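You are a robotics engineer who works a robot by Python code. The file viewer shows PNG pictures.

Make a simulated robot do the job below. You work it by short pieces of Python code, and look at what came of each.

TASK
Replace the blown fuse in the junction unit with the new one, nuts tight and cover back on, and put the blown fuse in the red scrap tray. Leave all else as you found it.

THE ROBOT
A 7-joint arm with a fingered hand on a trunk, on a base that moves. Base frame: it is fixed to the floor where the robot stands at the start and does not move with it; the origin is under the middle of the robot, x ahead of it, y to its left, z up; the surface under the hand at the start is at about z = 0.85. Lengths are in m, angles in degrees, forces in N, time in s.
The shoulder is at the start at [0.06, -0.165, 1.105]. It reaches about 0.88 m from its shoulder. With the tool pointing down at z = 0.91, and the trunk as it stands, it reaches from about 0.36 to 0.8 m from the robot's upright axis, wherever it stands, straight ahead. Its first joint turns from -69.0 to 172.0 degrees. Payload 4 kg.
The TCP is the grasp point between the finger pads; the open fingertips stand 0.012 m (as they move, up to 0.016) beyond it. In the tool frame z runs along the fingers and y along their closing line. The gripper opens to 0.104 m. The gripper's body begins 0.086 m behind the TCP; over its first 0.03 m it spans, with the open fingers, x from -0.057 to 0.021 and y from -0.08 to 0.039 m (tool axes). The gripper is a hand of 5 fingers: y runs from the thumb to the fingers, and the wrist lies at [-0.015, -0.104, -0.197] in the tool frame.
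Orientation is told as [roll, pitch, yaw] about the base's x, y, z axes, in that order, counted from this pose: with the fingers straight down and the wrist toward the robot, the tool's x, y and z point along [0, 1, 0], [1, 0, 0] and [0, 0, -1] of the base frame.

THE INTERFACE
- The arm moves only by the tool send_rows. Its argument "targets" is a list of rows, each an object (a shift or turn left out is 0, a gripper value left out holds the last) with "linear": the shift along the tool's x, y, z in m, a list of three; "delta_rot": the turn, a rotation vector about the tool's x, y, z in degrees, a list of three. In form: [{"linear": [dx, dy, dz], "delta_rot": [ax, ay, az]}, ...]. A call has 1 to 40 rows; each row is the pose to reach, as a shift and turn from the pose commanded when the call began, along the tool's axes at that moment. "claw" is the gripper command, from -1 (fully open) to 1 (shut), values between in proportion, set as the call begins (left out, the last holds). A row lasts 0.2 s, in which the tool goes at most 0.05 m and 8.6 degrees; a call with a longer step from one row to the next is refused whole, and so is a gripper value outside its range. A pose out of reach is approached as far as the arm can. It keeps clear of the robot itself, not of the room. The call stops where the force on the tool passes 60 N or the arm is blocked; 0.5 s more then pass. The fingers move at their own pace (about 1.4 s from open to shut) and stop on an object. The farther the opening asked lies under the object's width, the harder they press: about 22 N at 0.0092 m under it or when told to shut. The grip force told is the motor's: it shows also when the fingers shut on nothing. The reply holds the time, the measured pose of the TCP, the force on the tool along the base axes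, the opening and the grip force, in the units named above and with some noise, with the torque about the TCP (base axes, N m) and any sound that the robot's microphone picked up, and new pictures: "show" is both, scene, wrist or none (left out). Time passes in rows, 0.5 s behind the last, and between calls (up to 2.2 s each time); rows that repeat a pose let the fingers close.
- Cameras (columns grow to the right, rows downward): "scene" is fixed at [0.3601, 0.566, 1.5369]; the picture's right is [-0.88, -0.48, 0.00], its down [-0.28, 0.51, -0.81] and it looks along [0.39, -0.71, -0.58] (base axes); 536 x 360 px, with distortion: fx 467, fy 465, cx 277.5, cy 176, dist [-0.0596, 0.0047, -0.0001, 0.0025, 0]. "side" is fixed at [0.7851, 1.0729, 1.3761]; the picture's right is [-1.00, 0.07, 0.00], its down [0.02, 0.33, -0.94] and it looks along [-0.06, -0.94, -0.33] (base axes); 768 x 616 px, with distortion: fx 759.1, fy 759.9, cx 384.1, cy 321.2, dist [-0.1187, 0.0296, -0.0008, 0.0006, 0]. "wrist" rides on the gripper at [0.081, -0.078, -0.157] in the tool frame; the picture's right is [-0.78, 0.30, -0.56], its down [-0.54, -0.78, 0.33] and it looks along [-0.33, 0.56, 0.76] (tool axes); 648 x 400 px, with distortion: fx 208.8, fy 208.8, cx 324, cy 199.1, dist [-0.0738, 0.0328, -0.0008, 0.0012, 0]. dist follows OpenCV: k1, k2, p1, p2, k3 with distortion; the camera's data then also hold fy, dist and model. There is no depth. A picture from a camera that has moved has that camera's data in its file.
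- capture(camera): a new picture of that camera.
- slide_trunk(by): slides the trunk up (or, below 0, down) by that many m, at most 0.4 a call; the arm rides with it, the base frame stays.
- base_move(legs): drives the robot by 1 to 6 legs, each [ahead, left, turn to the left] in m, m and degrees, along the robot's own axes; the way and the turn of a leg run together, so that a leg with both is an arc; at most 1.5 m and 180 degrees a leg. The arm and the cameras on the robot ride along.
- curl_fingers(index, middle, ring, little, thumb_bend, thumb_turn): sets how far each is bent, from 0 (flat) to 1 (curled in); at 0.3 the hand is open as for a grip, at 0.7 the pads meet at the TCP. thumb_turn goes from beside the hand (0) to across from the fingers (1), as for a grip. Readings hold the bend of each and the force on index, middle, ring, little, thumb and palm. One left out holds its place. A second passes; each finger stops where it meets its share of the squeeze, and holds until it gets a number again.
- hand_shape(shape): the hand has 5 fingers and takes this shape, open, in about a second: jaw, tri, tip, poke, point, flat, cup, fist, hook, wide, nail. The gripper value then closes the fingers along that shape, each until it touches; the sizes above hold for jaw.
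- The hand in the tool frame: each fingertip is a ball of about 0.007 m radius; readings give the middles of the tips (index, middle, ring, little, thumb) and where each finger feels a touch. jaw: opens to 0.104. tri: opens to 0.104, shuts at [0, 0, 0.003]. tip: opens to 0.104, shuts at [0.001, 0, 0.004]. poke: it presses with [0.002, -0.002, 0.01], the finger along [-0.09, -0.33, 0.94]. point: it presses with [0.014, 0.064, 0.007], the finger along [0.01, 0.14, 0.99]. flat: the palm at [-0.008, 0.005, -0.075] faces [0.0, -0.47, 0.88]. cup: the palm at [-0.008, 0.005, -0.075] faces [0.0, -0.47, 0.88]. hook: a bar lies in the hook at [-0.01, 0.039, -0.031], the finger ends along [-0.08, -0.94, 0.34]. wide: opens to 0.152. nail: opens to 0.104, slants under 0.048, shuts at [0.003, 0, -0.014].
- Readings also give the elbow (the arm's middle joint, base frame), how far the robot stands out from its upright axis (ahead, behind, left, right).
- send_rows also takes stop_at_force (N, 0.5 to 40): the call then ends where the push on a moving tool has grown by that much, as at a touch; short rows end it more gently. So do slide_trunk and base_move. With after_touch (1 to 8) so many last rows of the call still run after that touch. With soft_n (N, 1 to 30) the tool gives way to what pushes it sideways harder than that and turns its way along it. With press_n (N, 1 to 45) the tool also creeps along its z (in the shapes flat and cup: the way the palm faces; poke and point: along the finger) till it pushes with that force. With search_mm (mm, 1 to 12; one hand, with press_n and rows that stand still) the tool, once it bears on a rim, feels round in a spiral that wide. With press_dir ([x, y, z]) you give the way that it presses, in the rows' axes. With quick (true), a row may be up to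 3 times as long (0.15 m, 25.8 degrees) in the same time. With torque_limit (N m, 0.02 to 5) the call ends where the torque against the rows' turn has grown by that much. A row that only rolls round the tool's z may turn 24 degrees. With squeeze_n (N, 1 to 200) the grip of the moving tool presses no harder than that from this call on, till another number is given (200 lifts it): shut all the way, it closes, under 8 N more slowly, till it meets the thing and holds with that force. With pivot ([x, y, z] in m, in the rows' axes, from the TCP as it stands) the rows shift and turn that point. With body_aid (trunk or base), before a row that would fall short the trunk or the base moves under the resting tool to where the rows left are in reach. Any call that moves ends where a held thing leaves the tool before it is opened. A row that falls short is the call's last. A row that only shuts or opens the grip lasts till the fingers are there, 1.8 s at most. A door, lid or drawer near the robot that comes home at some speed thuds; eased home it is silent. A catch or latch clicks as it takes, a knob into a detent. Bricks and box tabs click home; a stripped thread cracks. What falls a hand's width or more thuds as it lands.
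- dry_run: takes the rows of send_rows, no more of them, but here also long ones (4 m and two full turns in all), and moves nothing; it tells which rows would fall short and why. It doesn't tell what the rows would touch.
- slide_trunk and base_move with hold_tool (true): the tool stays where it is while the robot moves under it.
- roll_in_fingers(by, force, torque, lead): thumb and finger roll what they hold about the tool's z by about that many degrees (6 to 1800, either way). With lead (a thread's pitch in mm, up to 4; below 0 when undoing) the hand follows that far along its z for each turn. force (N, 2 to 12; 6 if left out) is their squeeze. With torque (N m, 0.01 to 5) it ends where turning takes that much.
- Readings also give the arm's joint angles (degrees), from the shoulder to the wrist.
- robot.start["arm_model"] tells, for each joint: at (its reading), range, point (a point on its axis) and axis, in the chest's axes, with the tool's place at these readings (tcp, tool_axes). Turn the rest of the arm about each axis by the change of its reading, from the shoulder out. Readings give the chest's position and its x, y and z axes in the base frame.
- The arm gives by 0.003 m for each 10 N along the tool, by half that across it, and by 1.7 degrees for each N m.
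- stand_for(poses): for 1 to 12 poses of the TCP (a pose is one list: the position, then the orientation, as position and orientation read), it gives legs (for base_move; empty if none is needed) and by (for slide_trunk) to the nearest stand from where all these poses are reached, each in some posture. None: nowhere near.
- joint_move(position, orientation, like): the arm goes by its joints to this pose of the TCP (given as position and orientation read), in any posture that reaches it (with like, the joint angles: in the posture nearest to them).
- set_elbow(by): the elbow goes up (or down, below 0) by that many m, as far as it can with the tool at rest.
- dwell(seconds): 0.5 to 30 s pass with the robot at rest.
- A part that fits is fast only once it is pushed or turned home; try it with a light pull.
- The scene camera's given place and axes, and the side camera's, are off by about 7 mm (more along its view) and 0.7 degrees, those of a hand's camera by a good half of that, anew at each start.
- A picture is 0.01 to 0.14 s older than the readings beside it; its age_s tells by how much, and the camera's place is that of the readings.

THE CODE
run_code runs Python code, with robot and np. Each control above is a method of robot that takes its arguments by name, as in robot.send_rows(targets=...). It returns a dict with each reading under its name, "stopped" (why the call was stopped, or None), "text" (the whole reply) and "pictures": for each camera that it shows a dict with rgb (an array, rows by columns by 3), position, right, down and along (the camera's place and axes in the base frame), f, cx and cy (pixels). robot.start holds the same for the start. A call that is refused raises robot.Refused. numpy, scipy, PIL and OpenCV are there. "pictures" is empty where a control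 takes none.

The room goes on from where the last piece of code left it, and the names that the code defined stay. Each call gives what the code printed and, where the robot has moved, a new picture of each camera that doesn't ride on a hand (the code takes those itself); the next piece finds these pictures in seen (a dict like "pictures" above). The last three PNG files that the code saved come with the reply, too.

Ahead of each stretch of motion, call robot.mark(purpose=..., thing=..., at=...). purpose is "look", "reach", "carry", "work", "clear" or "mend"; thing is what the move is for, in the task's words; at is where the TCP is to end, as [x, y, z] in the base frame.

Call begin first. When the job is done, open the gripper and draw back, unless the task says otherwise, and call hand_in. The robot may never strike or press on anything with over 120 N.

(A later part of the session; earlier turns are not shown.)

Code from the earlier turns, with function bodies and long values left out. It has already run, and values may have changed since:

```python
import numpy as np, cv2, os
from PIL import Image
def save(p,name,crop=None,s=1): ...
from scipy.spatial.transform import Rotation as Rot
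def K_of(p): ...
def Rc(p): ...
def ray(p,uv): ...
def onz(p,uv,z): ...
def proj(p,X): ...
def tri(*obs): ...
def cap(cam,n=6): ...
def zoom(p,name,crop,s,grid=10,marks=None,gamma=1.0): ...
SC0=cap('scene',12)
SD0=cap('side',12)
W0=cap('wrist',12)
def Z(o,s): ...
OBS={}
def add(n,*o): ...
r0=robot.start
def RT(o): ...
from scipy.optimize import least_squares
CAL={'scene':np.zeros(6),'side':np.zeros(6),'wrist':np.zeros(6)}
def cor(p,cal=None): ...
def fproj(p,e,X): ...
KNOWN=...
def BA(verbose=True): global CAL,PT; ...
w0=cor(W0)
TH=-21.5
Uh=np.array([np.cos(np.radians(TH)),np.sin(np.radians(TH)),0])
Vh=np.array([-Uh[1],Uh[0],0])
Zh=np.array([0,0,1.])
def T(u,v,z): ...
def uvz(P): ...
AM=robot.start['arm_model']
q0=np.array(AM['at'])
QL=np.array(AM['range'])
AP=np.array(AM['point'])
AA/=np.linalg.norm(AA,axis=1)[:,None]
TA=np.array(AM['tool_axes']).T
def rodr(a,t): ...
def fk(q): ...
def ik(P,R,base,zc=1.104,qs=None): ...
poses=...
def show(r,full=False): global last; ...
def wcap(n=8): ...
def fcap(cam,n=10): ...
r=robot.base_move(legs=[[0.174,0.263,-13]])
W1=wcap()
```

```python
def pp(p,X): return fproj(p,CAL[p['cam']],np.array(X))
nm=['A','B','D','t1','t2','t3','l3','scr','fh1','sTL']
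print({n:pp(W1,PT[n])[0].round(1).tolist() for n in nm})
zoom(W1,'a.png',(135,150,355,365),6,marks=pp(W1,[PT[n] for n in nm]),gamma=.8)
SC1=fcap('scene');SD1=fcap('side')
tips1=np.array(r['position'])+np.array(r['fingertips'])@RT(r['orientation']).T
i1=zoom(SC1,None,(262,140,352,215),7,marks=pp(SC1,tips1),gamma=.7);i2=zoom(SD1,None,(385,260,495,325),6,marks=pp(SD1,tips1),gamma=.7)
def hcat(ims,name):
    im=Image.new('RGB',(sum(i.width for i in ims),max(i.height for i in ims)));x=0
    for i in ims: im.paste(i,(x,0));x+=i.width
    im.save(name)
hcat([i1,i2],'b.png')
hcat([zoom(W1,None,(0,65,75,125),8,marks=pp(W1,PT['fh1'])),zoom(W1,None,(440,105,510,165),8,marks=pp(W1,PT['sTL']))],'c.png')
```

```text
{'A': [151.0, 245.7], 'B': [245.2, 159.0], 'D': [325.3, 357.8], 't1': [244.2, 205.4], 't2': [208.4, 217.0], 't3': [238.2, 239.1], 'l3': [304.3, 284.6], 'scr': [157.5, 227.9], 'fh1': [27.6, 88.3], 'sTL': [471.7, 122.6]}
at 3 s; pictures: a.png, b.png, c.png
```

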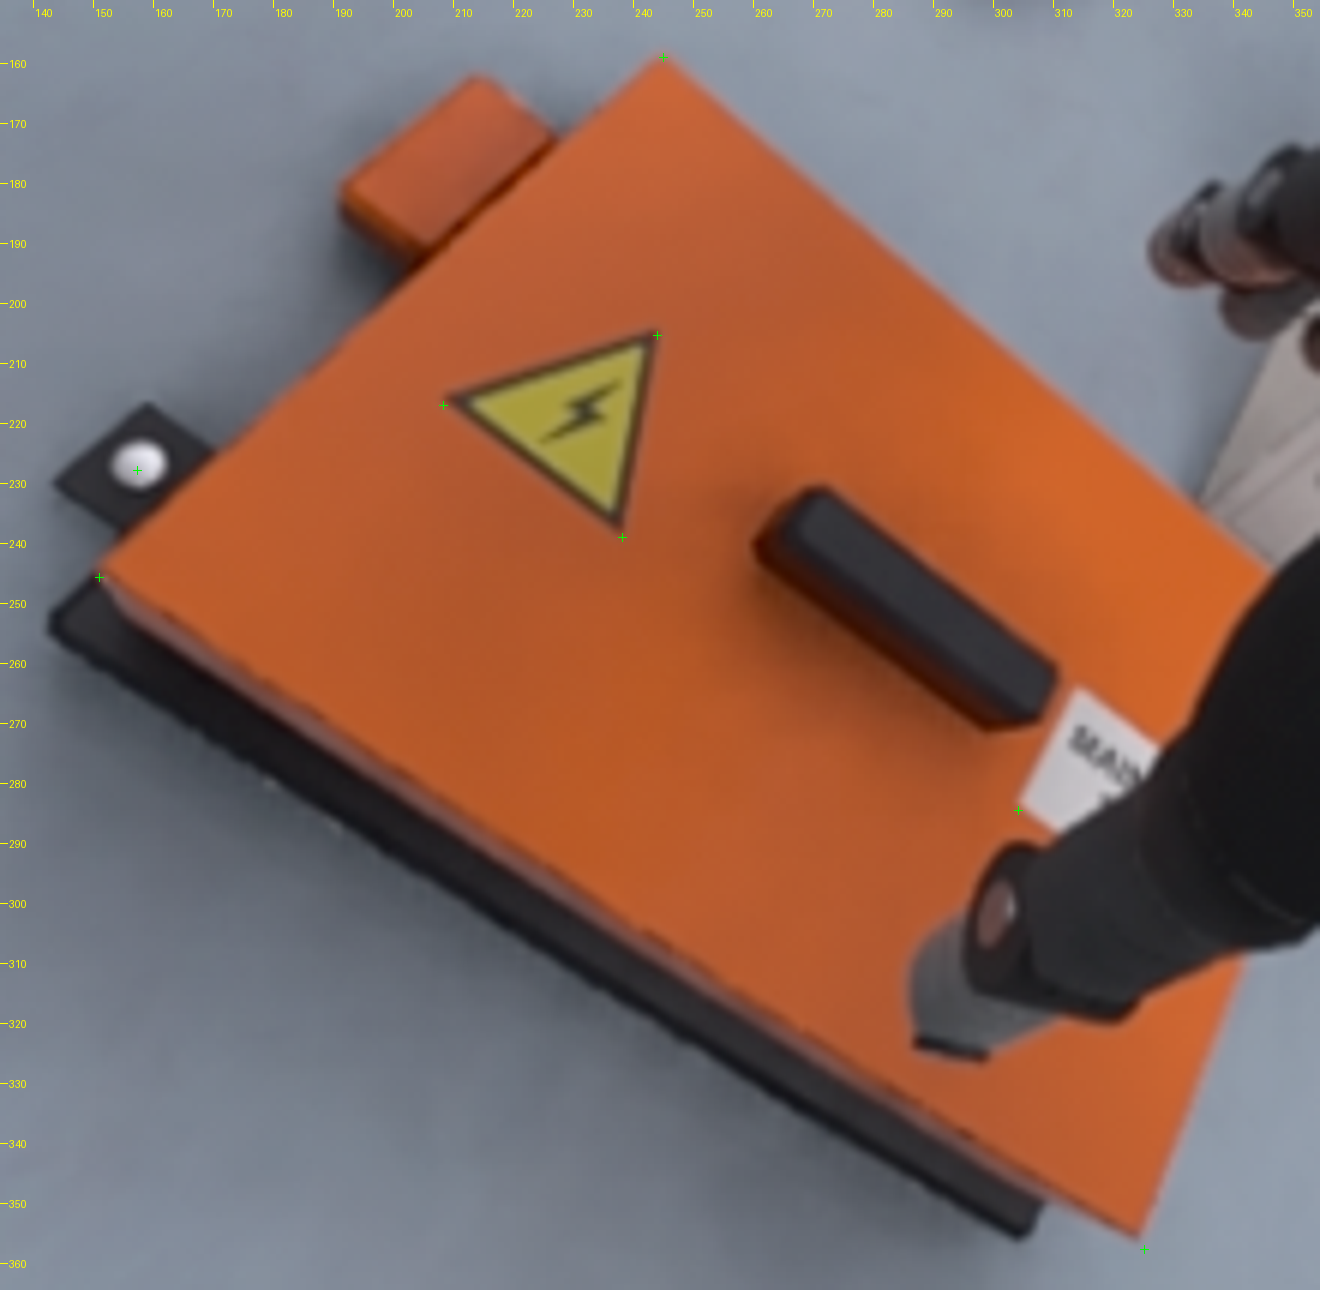

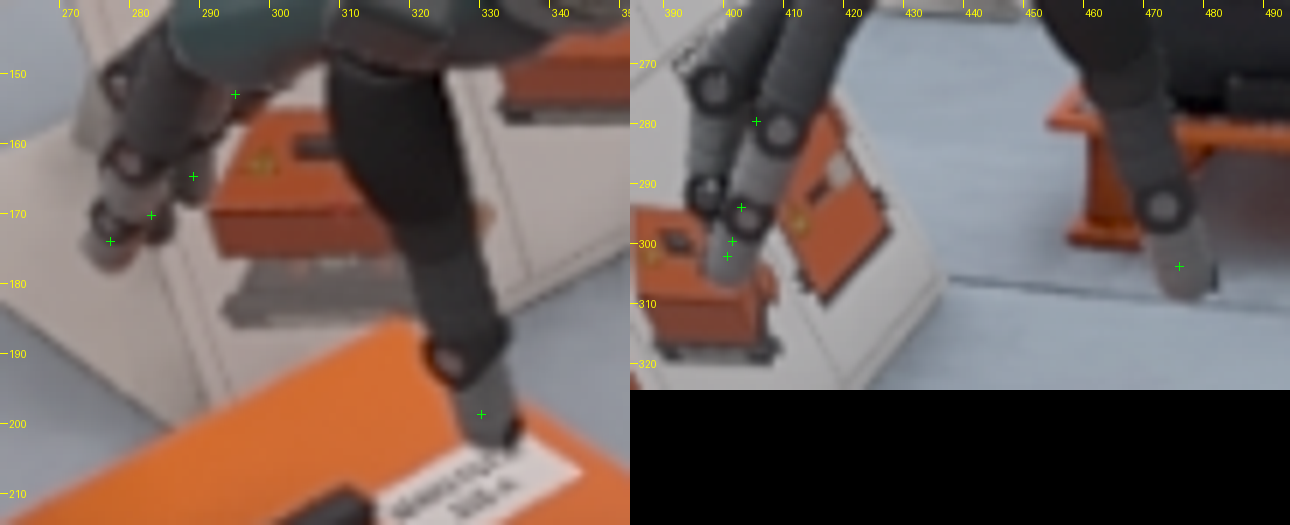

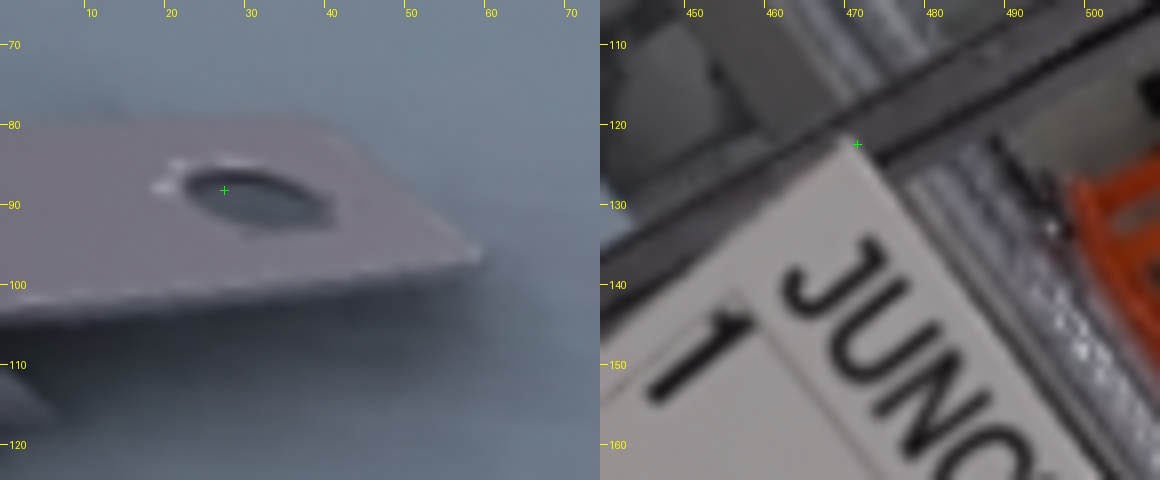

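```python
z1=Z((135,150),6)
for n,uv in dict(A=(97,573),B=(664,52),D=(1140,1241),t1=(657,329),t2=(442,398),t3=(622,535),l3=(1017,807),scr=(139,464)).items(): add(n,(W1,z1(*uv)))
add('fh1',(W1,Z((0,65),8)(256,199)));add('sTL',(W1,Z((440,105),8)(849-600,135)))
KNOWN+=[(SC1,tips1[0],Z((262,140),7)(110,245),1.),(SD1,tips1[0],Z((385,260),6)(729-630,263),1.),(SD1,tips1[4],Z((385,260),6)(1182-630,270),1.5)]
BA(False)
for n in ['A','B','C','D','fh1','scr','ring']:print(n,uvz(PT[n]).round(4),[round(float(np.linalg.norm(pp(p,PT[n])-uv)),1) for p,uv in OBS[n]])
CC=np.mean([PT[n] for n in 'ABCD'],0);print('cover centre',uvz(CC))
d=PT['A']-PT['D']+PT['B']-PT['C'];print('yaw',np.degrees(np.arctan2(d[1],d[0]))-90)
from scipy.spatial.transform import Slerp
from scipy.interpolate import CubicSpline
def pose(r=None):
    r=r or last; return np.array(r['position']),RT(r['orientation'])
CMD=pose()
def rows_of(ps,start=None):
    P0,R0=start or CMD
    return [{'linear':(R0.T@(P-P0)).tolist(),'delta_rot':np.degrees(Rot.from_matrix(R0.T@R).as_rotvec()).tolist()} for P,R in ps]
def Ry(y): return RT([0,0,y])
def path(wps,v=.035,w=7.,blend=.03,ease=True,start=None):
    """poses along corner-rounded way; v m/row, w deg/row"""
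    pts=[start or CMD]+[(np.array(P,float),(Ry(R) if np.isscalar(R) else R)) for P,R in wps]
    L=[max(np.linalg.norm(b[0]-a[0])/v,np.degrees(Rot.from_matrix(a[1].T@b[1]).magnitude())/w,1e-3) for a,b in zip(pts,pts[1:])]
    S=np.r_[0,np.cumsum(L)];sl=Slerp(S,Rot.from_matrix([p[1] for p in pts]));PP=np.array([p[0] for p in pts])
    def at(s):
        h=min(blend/v,s,S[-1]-s) if len(pts)>2 else 0
        ss=np.clip(s+np.linspace(-h,h,9),0,S[-1])
        return np.array([np.interp(ss,S,PP[:,i]).mean() for i in range(3)]),sl(ss).mean().as_matrix()
    n=int(np.ceil(S[-1]+(1.0 if ease and S[-1]>1.5 else 0)-1e-6));n=max(n,1)
    wt=np.ones(n)
    if ease and n>=3: wt[0]=.6;wt[-1]=.4
    s=np.minimum(np.cumsum(wt)/wt.sum()*S[-1],S[-1])
    return [at(x) for x in s]
def send(ps,track=None,**kw):
    global CMD
    r=robot.send_rows(targets=rows_of(ps),**kw);show(r)
    free=not any(k in kw for k in('soft_n','press_n','search_mm'))
    if track is None: track=free and not r['stopped']
    CMD=ps[-1] if track else pose(r)
    return r
def go(wps,v=.035,w=7.,blend=.03,ease=True,**kw): return send(path(wps,v,w,blend,ease),**kw)
def dry(wps,**k): print(robot.dry_run(targets=rows_of(path(wps,**k)))['text'])
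def claw_for(wd): return float(np.clip(1-2*wd/.104,-1,1))
def hold(n=1,**kw): return send([CMD]*n,**kw)
YC=-21.5
G=CC.copy();G[2]=CC[2]+.0165
dry([(G+[0,0,.04],YC),(G,YC)])
robot.mark(purpose='reach',thing='cover of the junction unit',at=G.round(4).tolist())
r=go([(G+[0,0,.04],YC),(G,YC)],v=.02,blend=.015,claw=claw_for(.045))
print(r['fingertips'])
W2=wcap();save(W2,'w.png',s=2)
```

```text
scene [0.1 4.5 4.1] [ 0.39 -0.21  0.25]
side [ -4.1  -6.4 -11.2] [-0.39  0.32 -0.11]
wrist [ 0.6 -2.1  4.7] [-0.36  0.14  0.02]
A [0.543  0.3092 0.923 ] [0.3, 0.8, 0.5, 0.2]
B [0.693  0.3094 0.923 ] [1.0, 0.1, 0.4, 0.3]
C [0.6931 0.0696 0.9232] [0.2, 0.1, 0.4]
D [0.5427 0.0696 0.923 ] [0.4, 0.2, 0.7, 0.6]
fh1 [0.6153 0.5246 0.8645] [0.2, 0.4, 0.3]
scr [0.5684 0.3321 0.8546] [0.1, 0.1, 0.3]
ring [ 0.5483 -0.0757  0.8706] [0.2, 0.2]
cover centre [0.61795819 0.18943008 0.92304417]
yaw -21.518813754183512
every row is in reach
fingertips at the last pose, as now bent (base frame): [[0.699, -0.065, 0.936], [0.694, -0.081, 0.935], [0.688, -0.097, 0.939], [0.681, -0.11, 0.958], [0.588, -0.027, 0.937]]
t 4.2 uvz [0.6176 0.1912 0.9382] ori [0.2, -0.1, -21.2] F(uvz) [-0.6 -0.3  0.8] tq [-0.03, 0.01, -0.01] w 0.045 g 0.0 [0.0, 0.1, 0.0, 0.0, 0.0, 0.1] stop None
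    joints allow a turn about the tool's z of: [110.0, -230.0]
[[0.0055, 0.0301, 0.0032], [-0.0105, 0.0301, 0.0033], [-0.0278, 0.0297, 0.0], [-0.0429, 0.0324, -0.0122], [-0.0003, -0.0302, 0.0025]]
at 4 s; pictures: scene, side, w.png
```

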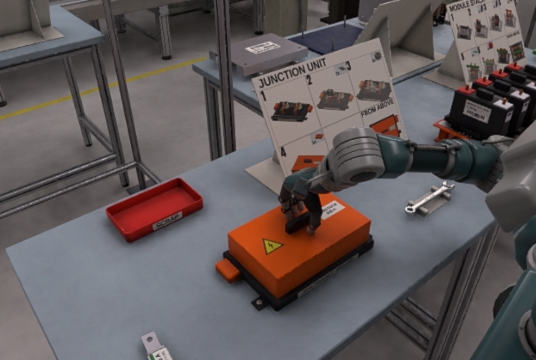

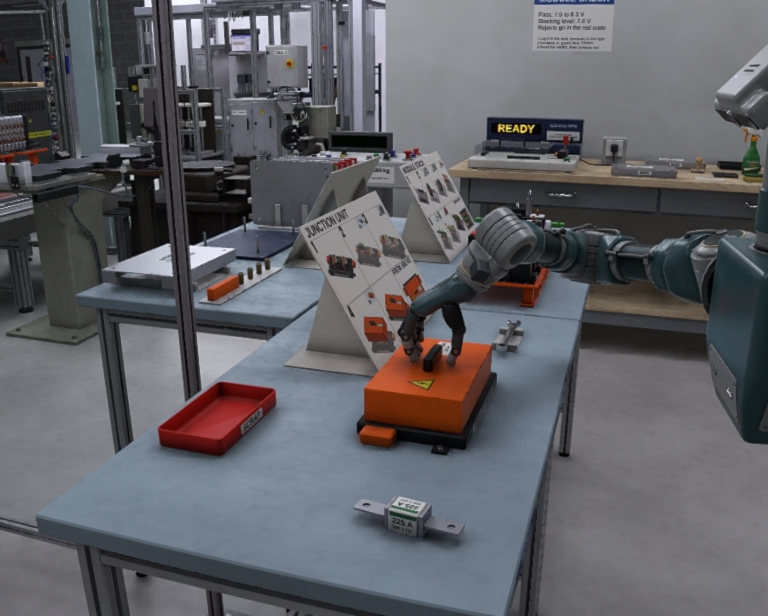

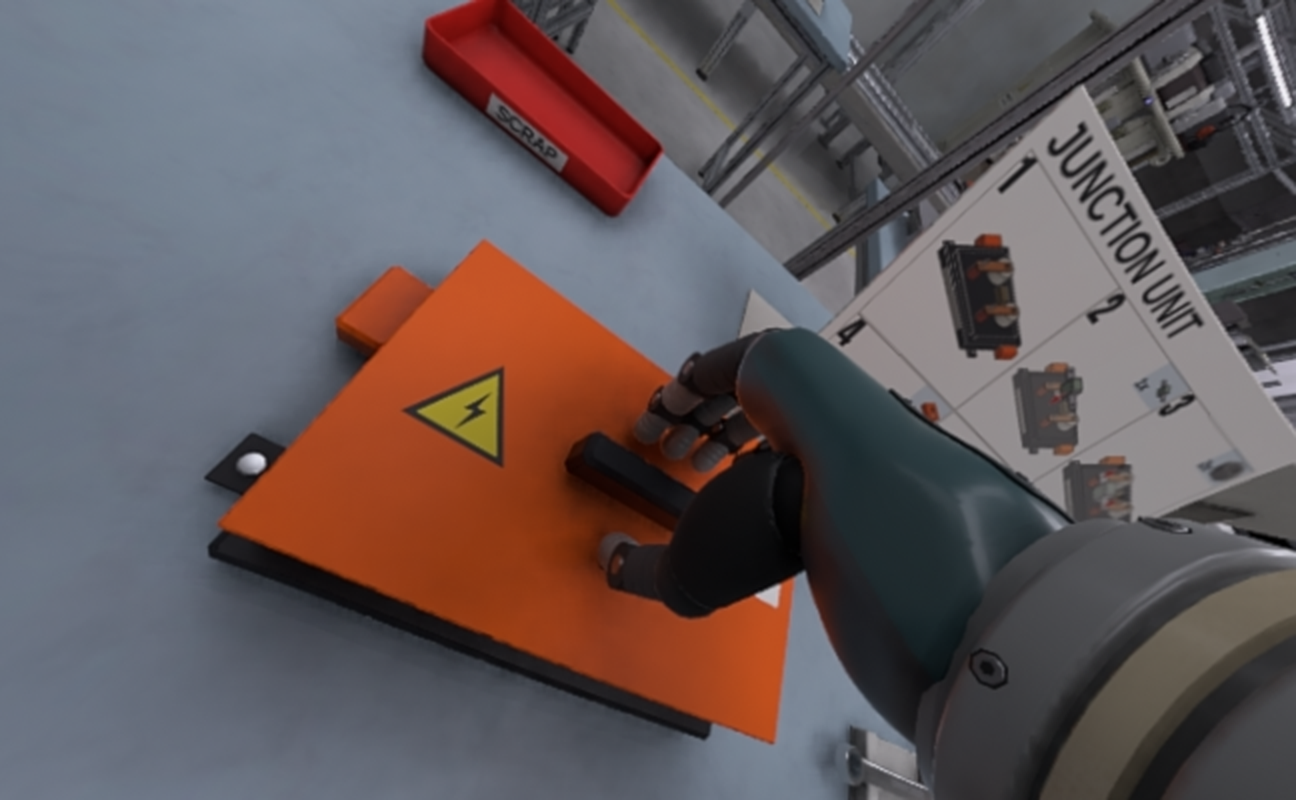

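```python
r2=r
ps=[robot.capture(camera='wrist')['pictures']['wrist'] for i in range(5)]
print([p['position'] for p in ps],[p['along'] for p in ps])
for p,rr in((W0,r0),(W1,None),(W2,r2)):
    if rr is None: P,R=np.array([0.6377,-0.0431,1.0324]),RT([0,.1,-12.9])
    else: P,R=pose(rr)
    print((R.T@(p['position']-P)).round(4),(Rc(p)@R).round(4).tolist())
nm=['A','B','D','t1','t2','t3','scr','l1']
zoom(W2,'a.png',(95,110,405,380),4.5,marks=pp(W2,[PT[n] for n in nm]),gamma=.8,grid=20)
print({n:pp(W2,PT[n])[0].round(1).tolist() for n in nm+['sTL','ring']})
hcat([zoom(W2,None,(515,25,575,85),8,marks=pp(W2,PT['sTL'])),zoom(W2,None,(405,350,475,400),9,marks=pp(W2,PT['ring']))],'c.png')
```

```text
[array([0.6011, 0.0538, 1.0945]), array([0.6011, 0.0538, 1.0945]), array([0.6011, 0.0538, 1.0945]), array([0.6011, 0.0538, 1.0945]), array([0.6011, 0.0538, 1.0945])] [array([ 0.3981, -0.5116, -0.7615]), array([ 0.3981, -0.5116, -0.7615]), array([ 0.3981, -0.5116, -0.7615]), array([ 0.3981, -0.5116, -0.7615]), array([ 0.3981, -0.5116, -0.7615])]
[ 0.0808 -0.0784 -0.1589] [[-0.7763, 0.2944, -0.5574], [-0.5336, -0.7776, 0.3325], [-0.3355, 0.5556, 0.7608]]
[ 0.0809 -0.0772 -0.1557] [[-0.7768, 0.296, -0.5558], [-0.5343, -0.7769, 0.333], [-0.3332, 0.5557, 0.7617]]
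[ 0.0802 -0.0774 -0.1562] [[-0.7752, 0.2964, -0.5578], [-0.5351, -0.7774, 0.3306], [-0.3356, 0.5548, 0.7613]]
{'A': [108.2, 262.2], 'B': [242.4, 117.8], 'D': [387.9, 371.9], 't1': [251.5, 182.5], 't2': [201.2, 204.1], 't3': [251.4, 232.4], 'scr': [126.1, 230.8], 'l1': [389.2, 303.2], 'sTL': [542.7, 39.9], 'ring': [428.0, 381.5]}
at 4 s; pictures: a.png, c.png
```

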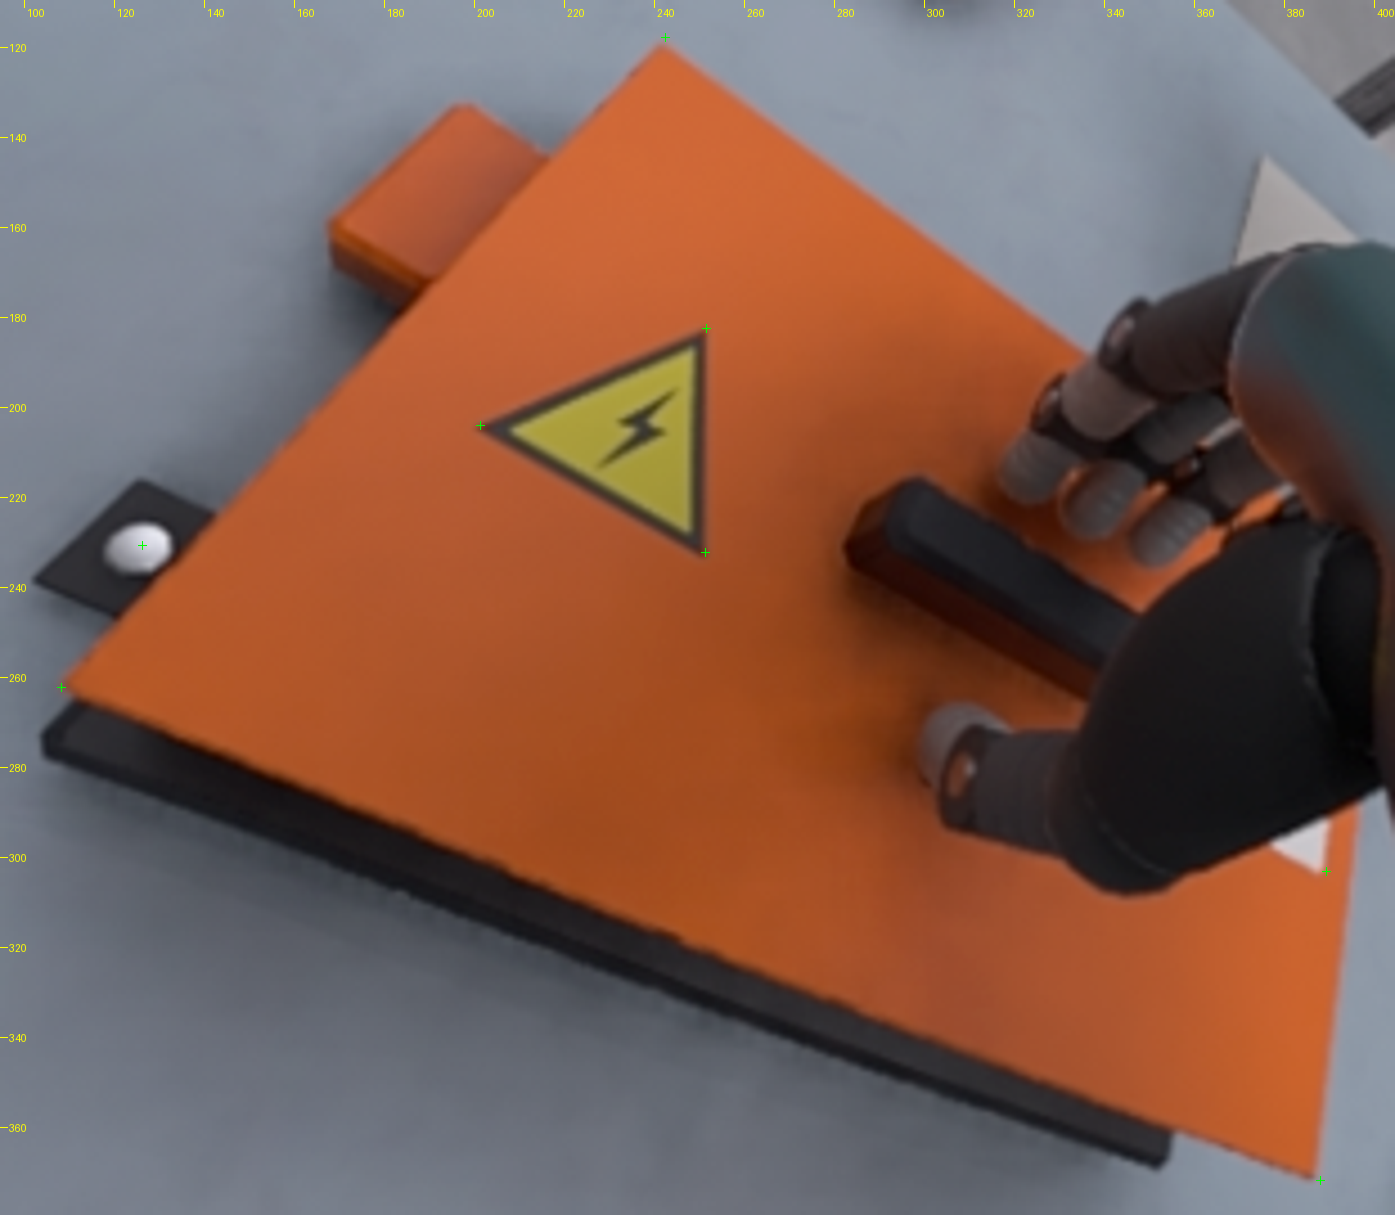

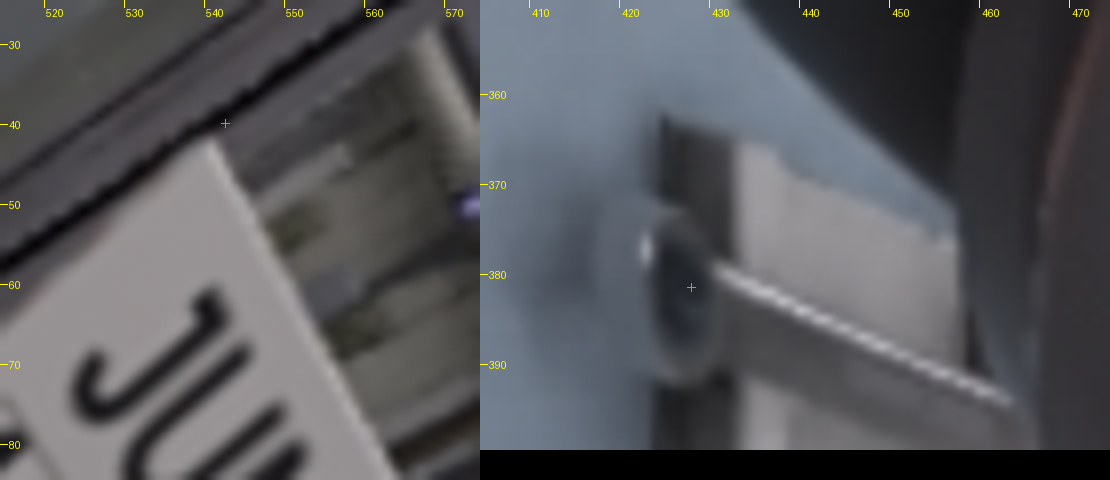

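```python
z2=Z((95,110),4.5)
for n,uv in dict(A=(62,686),B=(662,41),D=(1317,1180),t1=(706,329),t2=(481,427),t3=(706,558),scr=(139,548),l1=(1323,875)).items(): add(n,(W2,z2(*uv)))
add('sTL',(W2,Z((515,25),8)(211,136)));add('ring',(W2,Z((405,350),9)(683-480,293)))
BA(False)
for n in ['A','B','C','D','fh1','scr','ring']:print(n,uvz(PT[n]).round(4),[round(float(np.linalg.norm(pp(p,PT[n])-uv)),1) for p,uv in OBS[n]])
robot.mark(purpose='reach',thing='cover of the junction unit',at=G.round(4).tolist())
r=hold(1,claw=1.0)
print(r['fingertips']);RG=r
W3=wcap()
GC=(CMD[0].copy(),CMD[1].copy())
robot.mark(purpose='work',thing='cover of the junction unit',at=(G+[0,0,.02]).round(4).tolist())
r=go([(CMD[0]+[0,0,.02],CMD[1])],v=.005,stop_at_force=30)
print(r['fingertips'])
W4=wcap();save(W4,'w.png',s=2)
```

```text
scene [-0.1  4.3  3.1] [ 0.42 -0.23  0.26]
side [ -4.6  -6.5 -12.7] [-0.37  0.29 -0.08]
wrist [ 0.5 -2.2  4.2] [-0.37  0.13  0.04]
A [0.5429 0.3095 0.9228] [0.3, 0.7, 0.4, 0.3, 0.1]
B [0.6927 0.3098 0.9228] [0.9, 0.2, 0.4, 0.5, 0.7]
C [0.693  0.0696 0.9229] [0.2, 0.1, 0.2]
D [0.5426 0.0695 0.9228] [0.3, 0.1, 0.5, 0.4, 0.4]
fh1 [0.615  0.5252 0.8643] [0.2, 0.3, 0.2]
scr [0.568  0.3324 0.8545] [0.1, 0.1, 0.4, 0.5]
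ring [ 0.5476 -0.0749  0.8707] [0.3, 0.1, 0.5]
t 6.3 uvz [0.6186 0.1895 0.9381] ori [0.0, -0.1, -21.5] F(uvz) [ 2.7 -0.4 -0.8] tq [-0.05, -0.01, 0.13] w 0.0089 g 22.1 [12.3, 7.0, 4.0, 0.0, 20.5, 0.0] stop None
    mean force: [0.92, -0.5, 0.04] | touch: [[0.0073, 0.0069, 0.0044], [-0.0103, 0.007, 0.0042], [-0.0265, 0.0075, 0.0009], -, [-0.0009, -0.0082, 0.0024]] | joints allow a turn about the tool's z of: [110.0, -230.0]
[[0.0072, 0.0118, 0.0042], [-0.0114, 0.0129, 0.0043], [-0.0274, 0.0123, 0.001], [-0.0429, 0.0076, -0.0119], [0.0002, -0.0127, 0.0024]]
t 8.4 uvz [0.6178 0.1897 0.9583] ori [0.1, 0.0, -21.6] F(uvz) [ 0.1  0.5 -2.2] tq [-0.02, 0.0, 0.04] w 0.0081 g 22.9 [12.8, 6.2, 2.6, 0.0, 21.3, 0.1] stop None
    touch: [[0.0074, 0.0079, 0.0041], [-0.0101, 0.0072, 0.0035], [-0.0269, 0.006, 0.0001], -, [0.0012, -0.0094, 0.0036]] | joints allow a turn about the tool's z of: [110.0, -230.0] | heard: pop
[[0.0072, 0.0118, 0.0042], [-0.0115, 0.0107, 0.004], [-0.0271, 0.0112, 0.0001], [-0.0429, 0.0076, -0.0119], [0.0012, -0.013, 0.0027]]
at 8 s; pictures: scene, side, w.png
```

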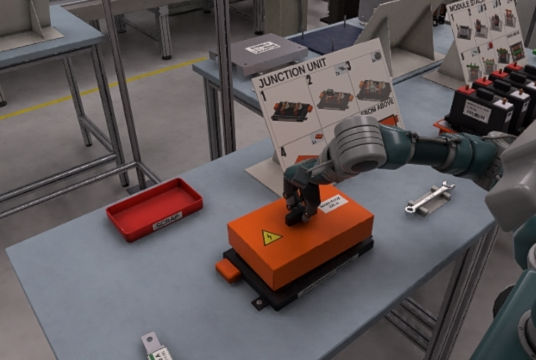

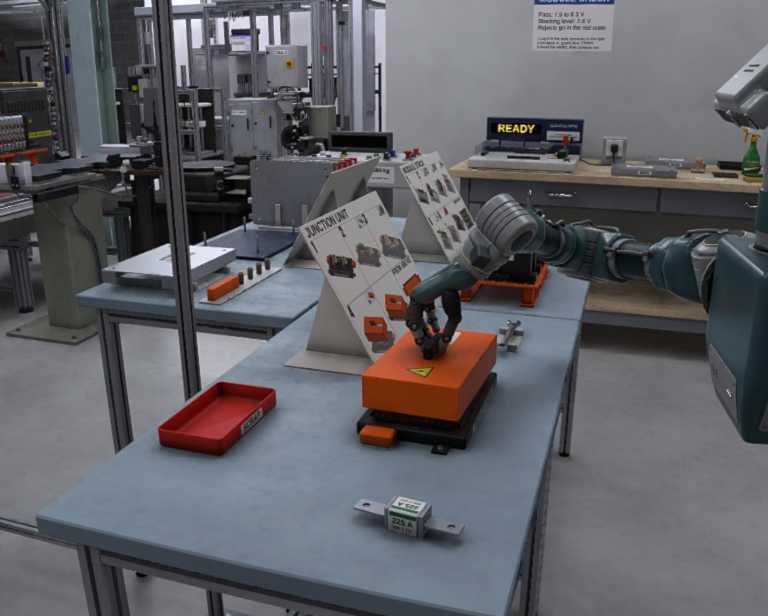

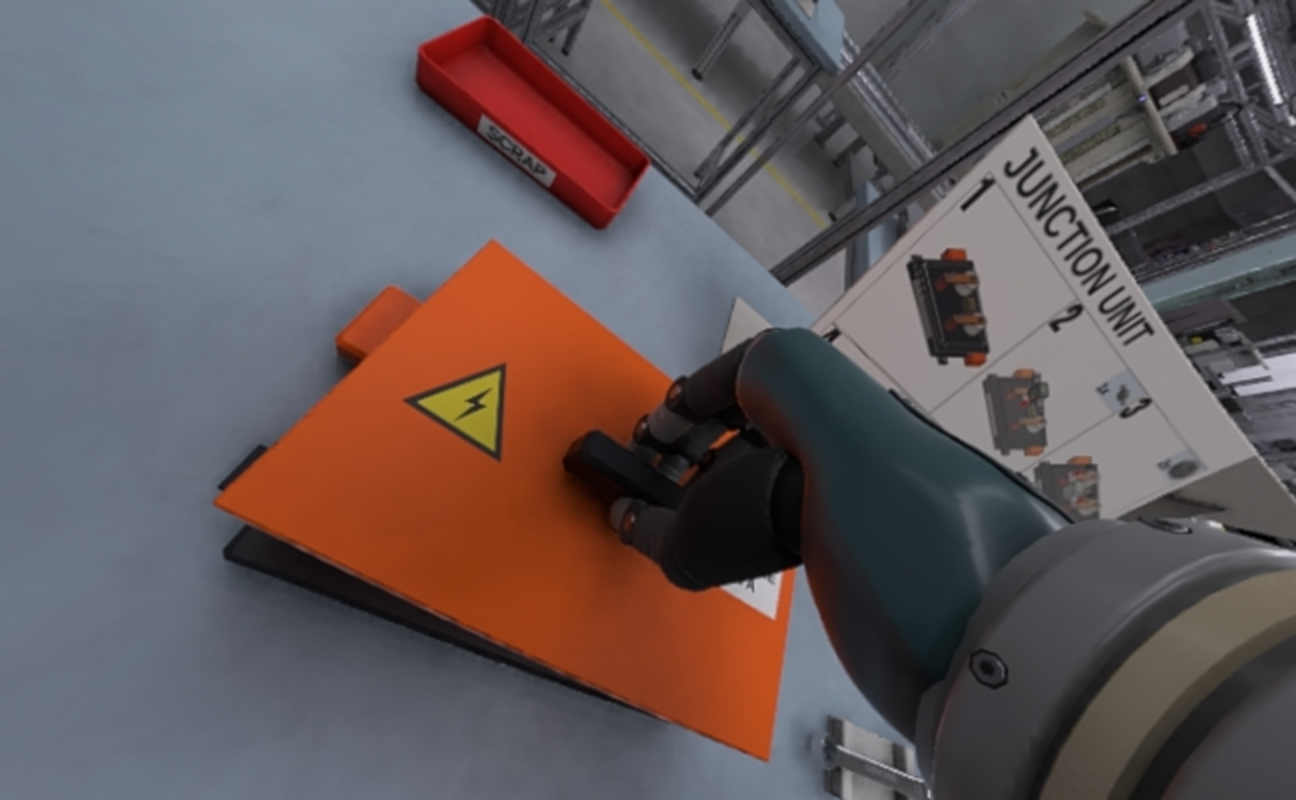

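```python
CD=T(.745,.50,.919)
wps=[(np.r_[CMD[0][:2],1.03],YC),(np.r_[CD[:2],1.03],YC),(CD+[0,0,.012],YC)]
dry(wps)
robot.mark(purpose='carry',thing='cover of the junction unit',at=CD.round(4).tolist())
r=go(wps,v=.03,blend=.03)
W5=wcap()
r=go([(CD-[0,0,.006],YC)],v=.003,ease=False,stop_at_force=4)
W6=wcap();save(W6,'w.png',s=2)
```

```text
every row is in reach
fingertips at the last pose, as now bent (base frame): [[0.889, 0.196, 0.927], [0.882, 0.179, 0.927], [0.876, 0.164, 0.931], [0.866, 0.151, 0.943], [0.864, 0.199, 0.928]]
t 12.4 uvz [0.7439 0.5007 0.9307] ori [0.1, 0.0, -21.6] F(uvz) [ 0.4  0.5 -2.7] tq [-0.01, 0.02, 0.05] w 0.0073 g 22.0 [13.1, 6.5, 1.4, 0.1, 20.3, 0.0] stop None
    touch: [[0.0016, 0.0072, 0.0036], [-0.0101, 0.0073, 0.0042], [-0.0254, 0.0045, -0.0012], -, [-0.0013, -0.0084, 0.0025]] | joints allow a turn about the tool's z of: [50.0, -100.0]
t 14.3 uvz [0.7444 0.5016 0.9152] ori [0.1, -0.1, -21.7] F(uvz) [ 0.1  0.6 -0.1] tq [0.0, -0.07, 0.0] w 0.0071 g 21.5 [13.7, 6.9, 1.1, 0.1, 20.7, 0.1] stop stopped in row 6: the force on the tool changed by as much as was asked; the commanded pose now lies on the row's line, as far along as the tool got
    touch: [[0.0023, 0.0075, 0.004], [-0.0103, 0.0072, 0.0042], [-0.0267, 0.0041, 0.0003], -, [-0.0017, -0.0085, 0.0029]] | joints allow a turn about the tool's z of: [50.0, -100.0] | stopped in row 6: the force on the tool changed by as much as was asked; the commanded pose now lies on the row's line, as far along as the tool got
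at 14 s; pictures: scene, side, w.png
```

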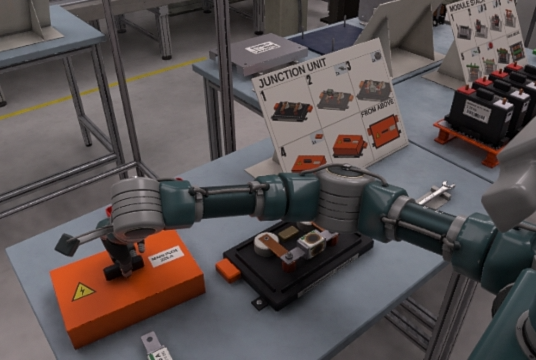

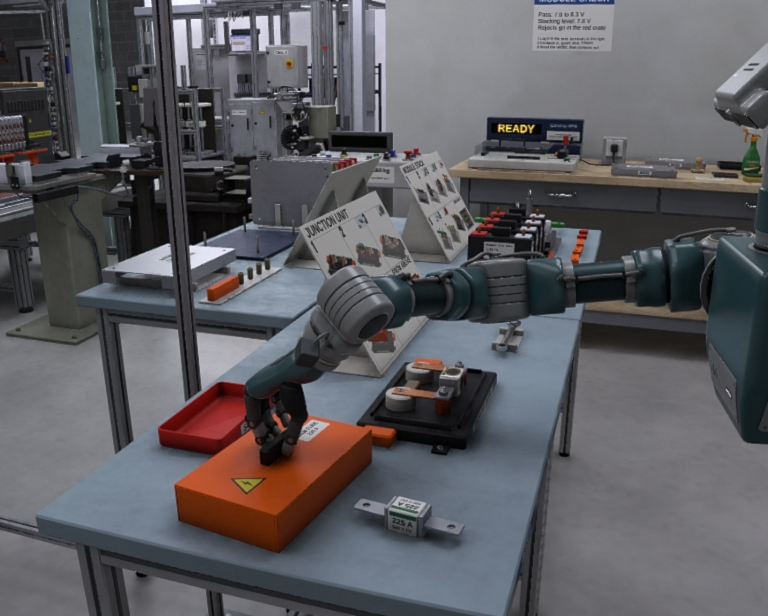

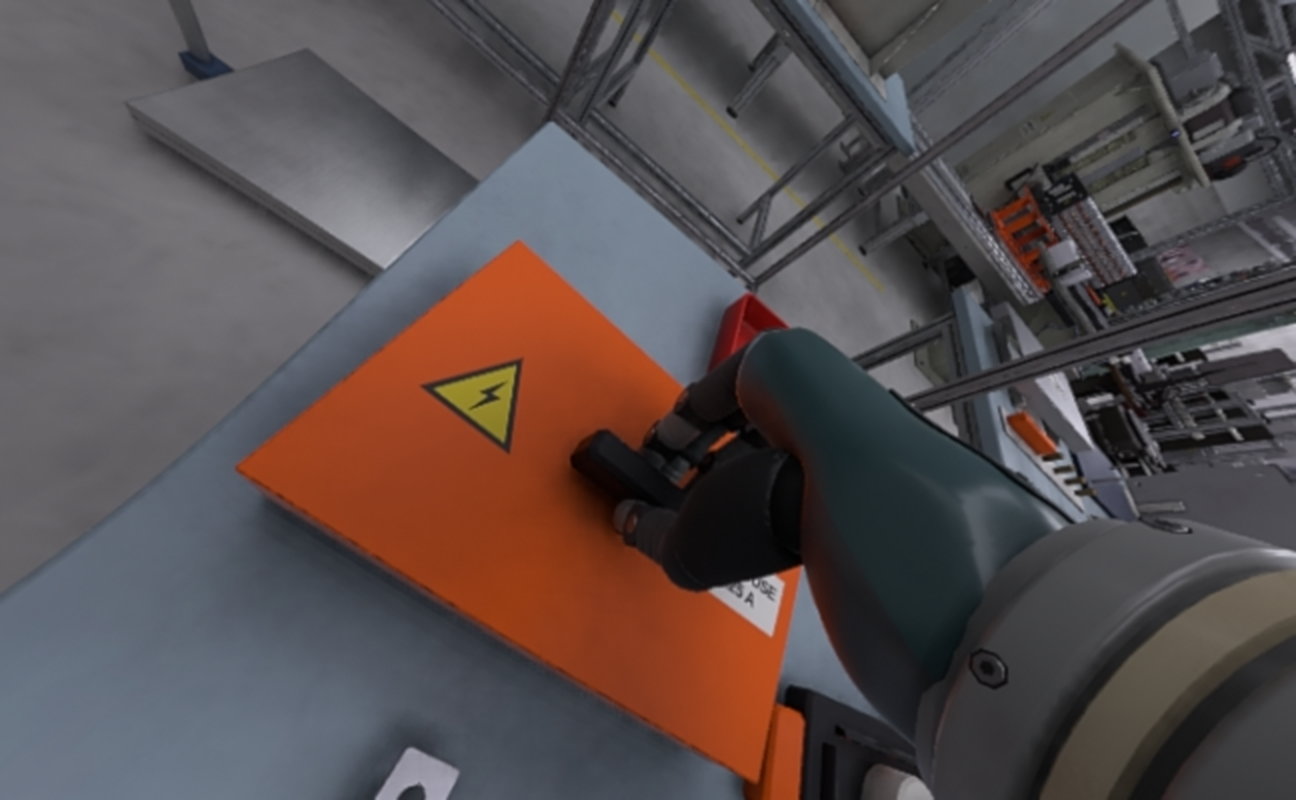

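```python
SC2=fcap('scene',16);SD2=fcap('side',16)
zoom(SC2,'a.png',(240,205,350,295),12,gamma=.7)
zoom(SD2,'b.png',(375,345,490,440),12,gamma=.7)
```

```text
at 14 s; pictures: a.png, b.png
```

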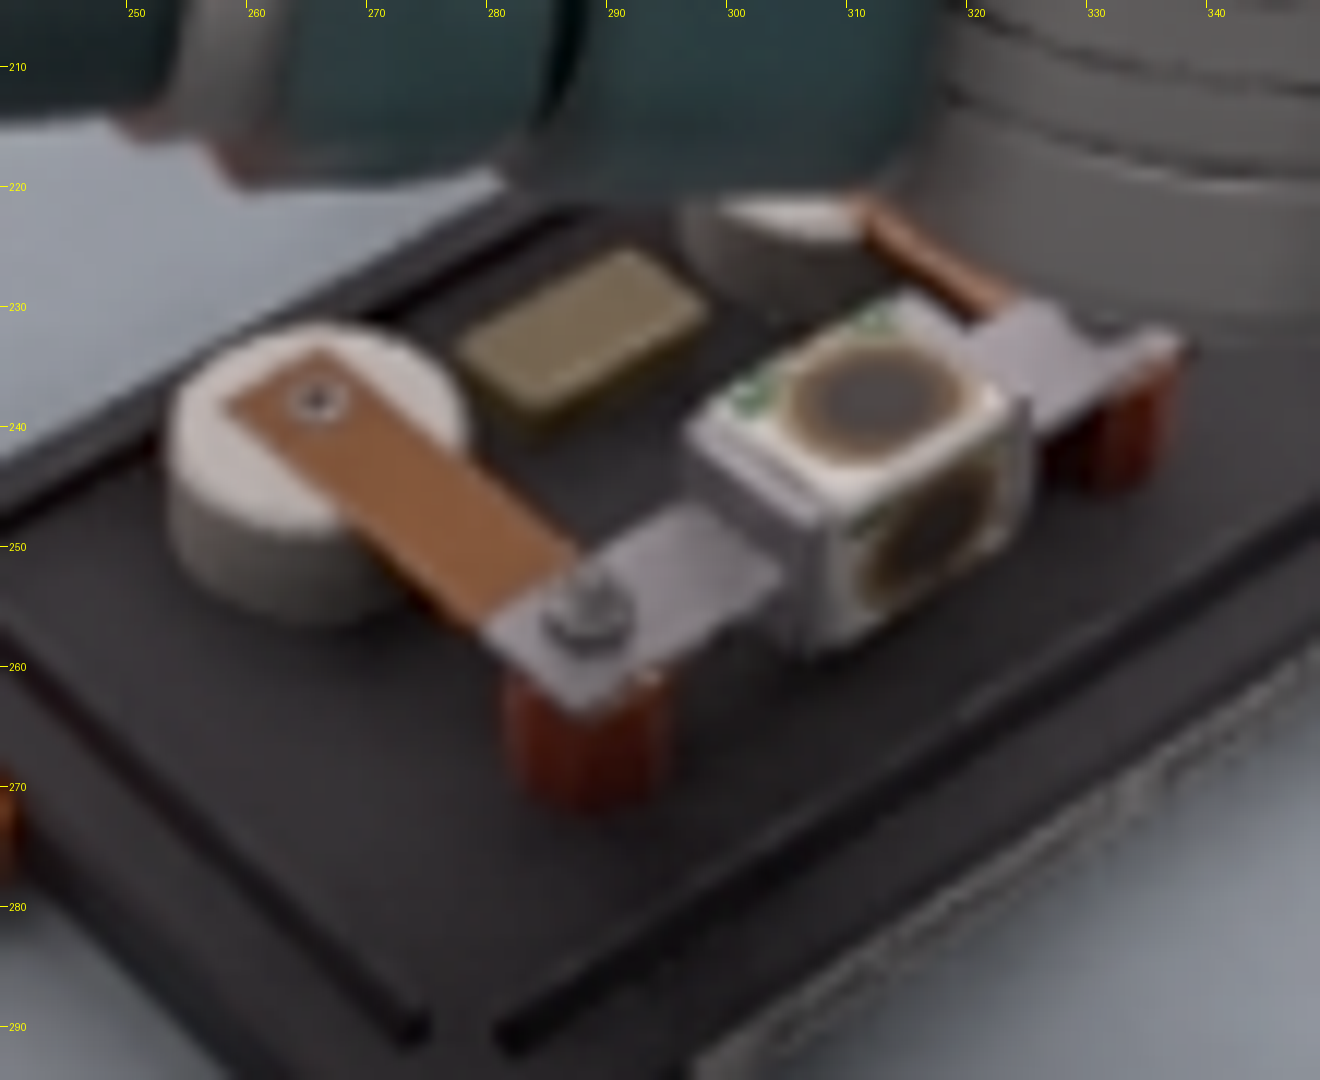

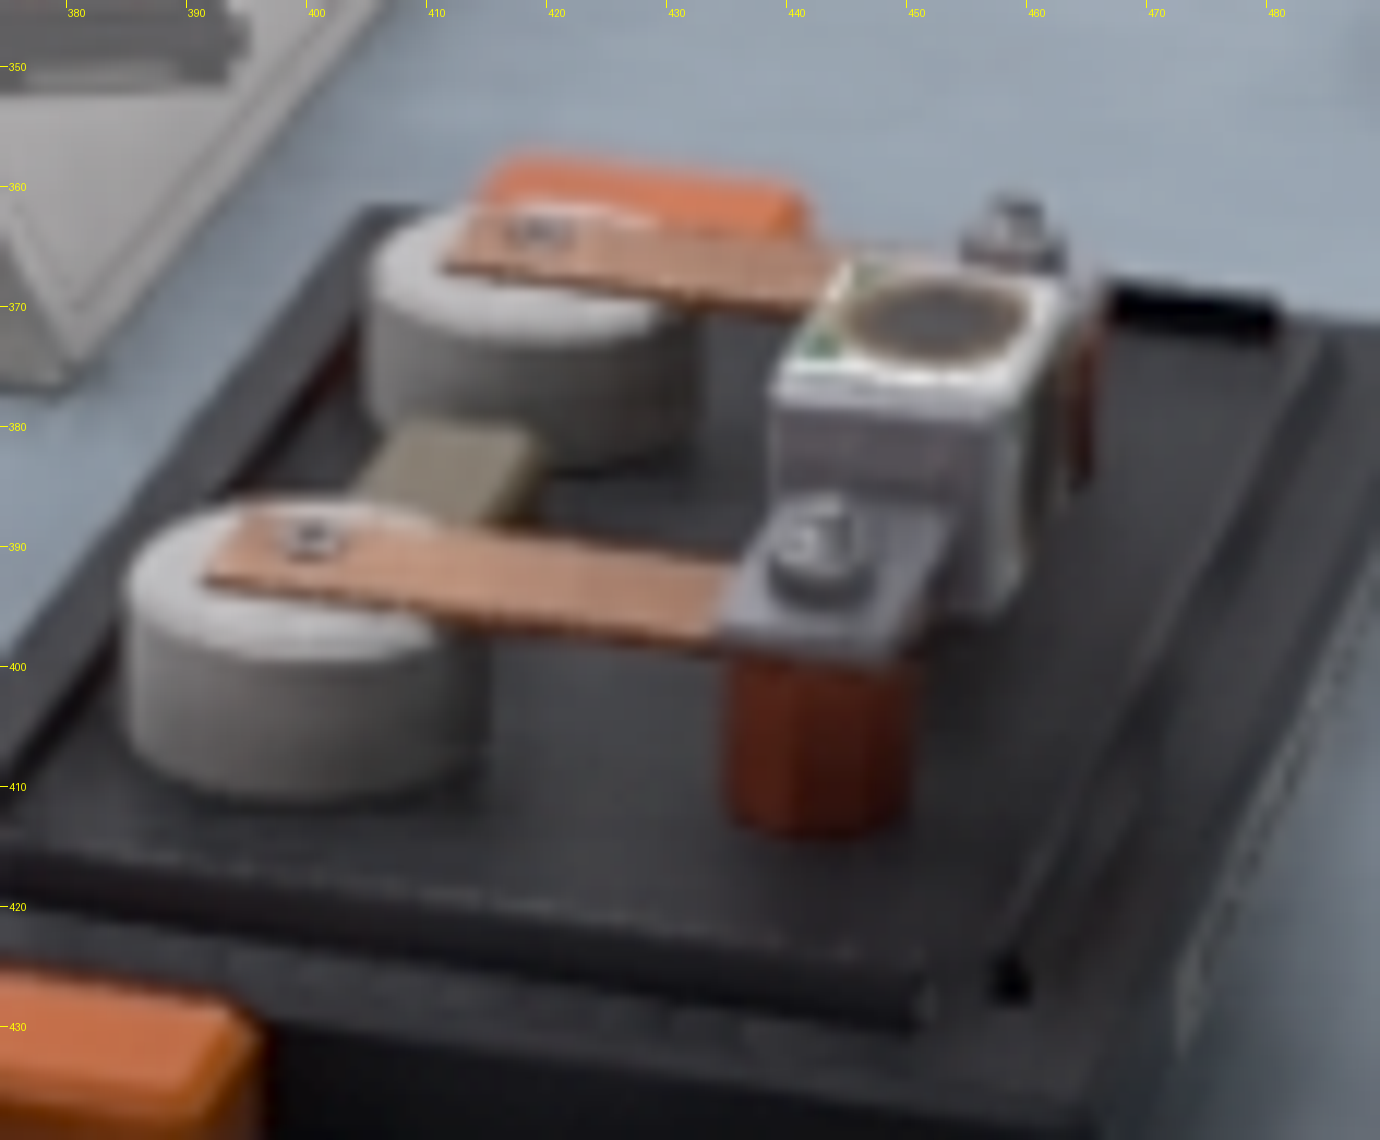

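```python
ya=Z((240,205),12);yb=Z((375,345),12)
sc=cor(SC2);sd=cor(SD2)
for n,s_,d_ in[('nutLtop',(590,590),(825,522)),('nutLflange',(588,616),(822,565)),('scrL',(317,399),(312,537)),('bladeNL',(582,712),(888,645)),('bladeFL',(480,630),(712,632)),('topNL',(815,520),(1000,410)),('topFL',(688,430),(775,392)),('barL',(221,405),(197,578))]:
    X,e=tri((sc,ya(*s_)),(sd,yb(*d_)));print(n,uvz(X).round(4),e)
def rect(p,O,ex,ey,nx,ny,gamma=1):
    ii,jj=np.meshgrid(np.arange(nx),np.arange(ny));X=O+ii.reshape(-1,1)*ex+jj.reshape(-1,1)*ey
    uv=pp(p,X).reshape(ny,nx,2).astype(np.float32)
    a=cv2.remap(p['rgb'],uv[...,0],uv[...,1],cv2.INTER_CUBIC)
    return (255*(a/255.)**gamma).astype(np.uint8)
ims=[]
for p in(SC0,SD0,W0,W1):
    a_=rect(p,T(.5335,.30,.875),-Vh*.0002,-Zh*.0002,1100,160).astype(float);a_=np.clip((a_-np.percentile(a_,2))/(np.percentile(a_[40:110,200:900],99)-np.percentile(a_,2)),0,1)*255;ims.append(a_.astype(np.uint8))
Image.fromarray(np.vstack(ims)).save('a.png')
```

```text
nutLtop [0.5848 0.2476 0.9102] [0.2, 0.2]
nutLflange [0.5851 0.2475 0.9042] [0.2, 0.2]
scrL [0.6545 0.2458 0.8983] [0.0, 0.0]
bladeNL [0.5737 0.2584 0.8993] [0.1, 0.1]
bladeFL [0.597  0.259  0.8985] [0.3, 0.3]
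topNL [0.5701 0.2139 0.9146] [0.5, 0.5]
topFL [0.5999 0.2141 0.9128] [0.3, 0.3]
barL [0.6666 0.2565 0.8949] [0.4, 0.4]
at 14 s; pictures: a.png
```

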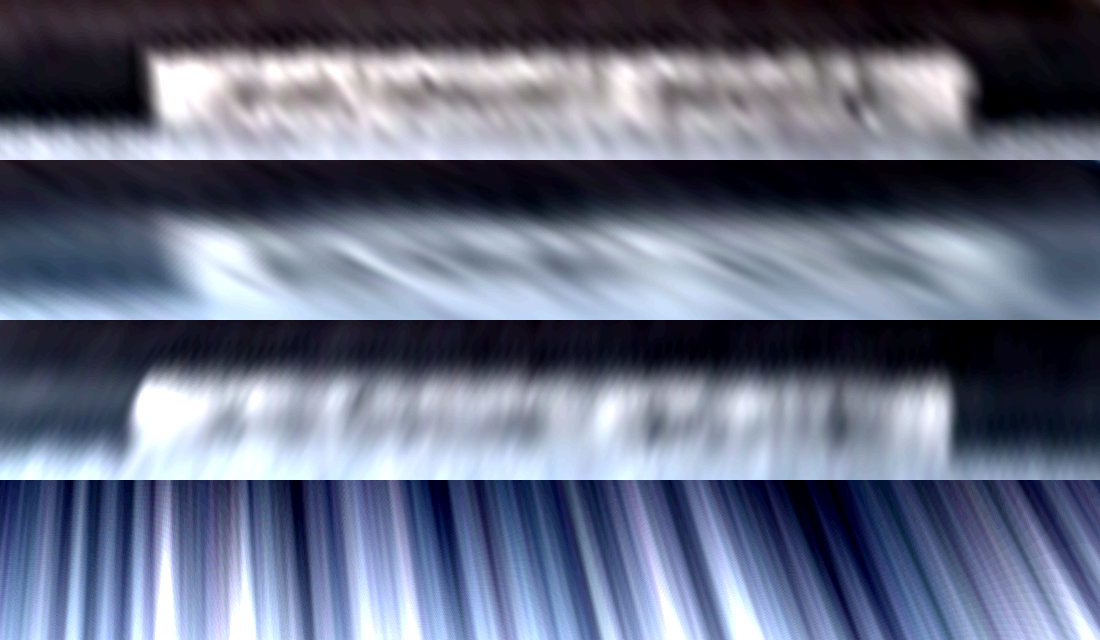

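```python
COVER_DOWN=pose()
robot.mark(purpose='clear',thing='cover of the junction unit',at=(CMD[0]+[0,0,.05]).round(4).tolist())
r=hold(1,claw=claw_for(.04))
W7=wcap()
P1=T(.63,.10,.95)
wps=[(CMD[0]+[0,0,.06],YC),(T(.66,.25,.975),YC),(P1,YC)]
robot.mark(purpose='reach',thing='wrench',at=P1.round(4).tolist())
r=go(wps,v=.035,blend=.025)
W8=wcap(16);save(W8,'w.png',s=2)
NL=T(.585,.246,.905);NR=T(.585,.133,.905)
def zat(p,X,name=None,h=25,s=12,marks=None,gamma=.8,grid=10,hx=None):
    u,v=np.round(pp(p,X)[0]).astype(int);hx=hx or h
    return zoom(p,name,(u-hx,v-h,u+hx,v+h),s,marks=None if marks is None else pp(p,marks),gamma=gamma,grid=grid)
hcat([zat(W8,NL,s=13),zat(W8,NR,s=13)],'a.png')
```

```text
t 15.8 uvz [0.7447 0.5007 0.9143] ori [0.1, 0.0, -21.6] F(uvz) [-0.7  0.2  0. ] tq [-0.01, -0.02, 0.02] w 0.0383 g 0.0 [0.1, 0.0, 0.0, 0.0, 0.0, 0.0] stop None
    mean force: [0.13, 0.03, 0.1] | joints allow a turn about the tool's z of: [50.0, -100.0]
t 19.3 uvz [0.632  0.099  0.9496] ori [0.3, 0.1, -21.1] F(uvz) [-0.9  1.   0.1] tq [0.01, 0.03, -0.02] w 0.0379 g 0.0 [0.0, 0.0, 0.0, 0.1, 0.0, 0.1] stop None
    joints allow a turn about the tool's z of: [130.0, -210.0]
at 19 s; pictures: scene, side, w.png, a.png
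```

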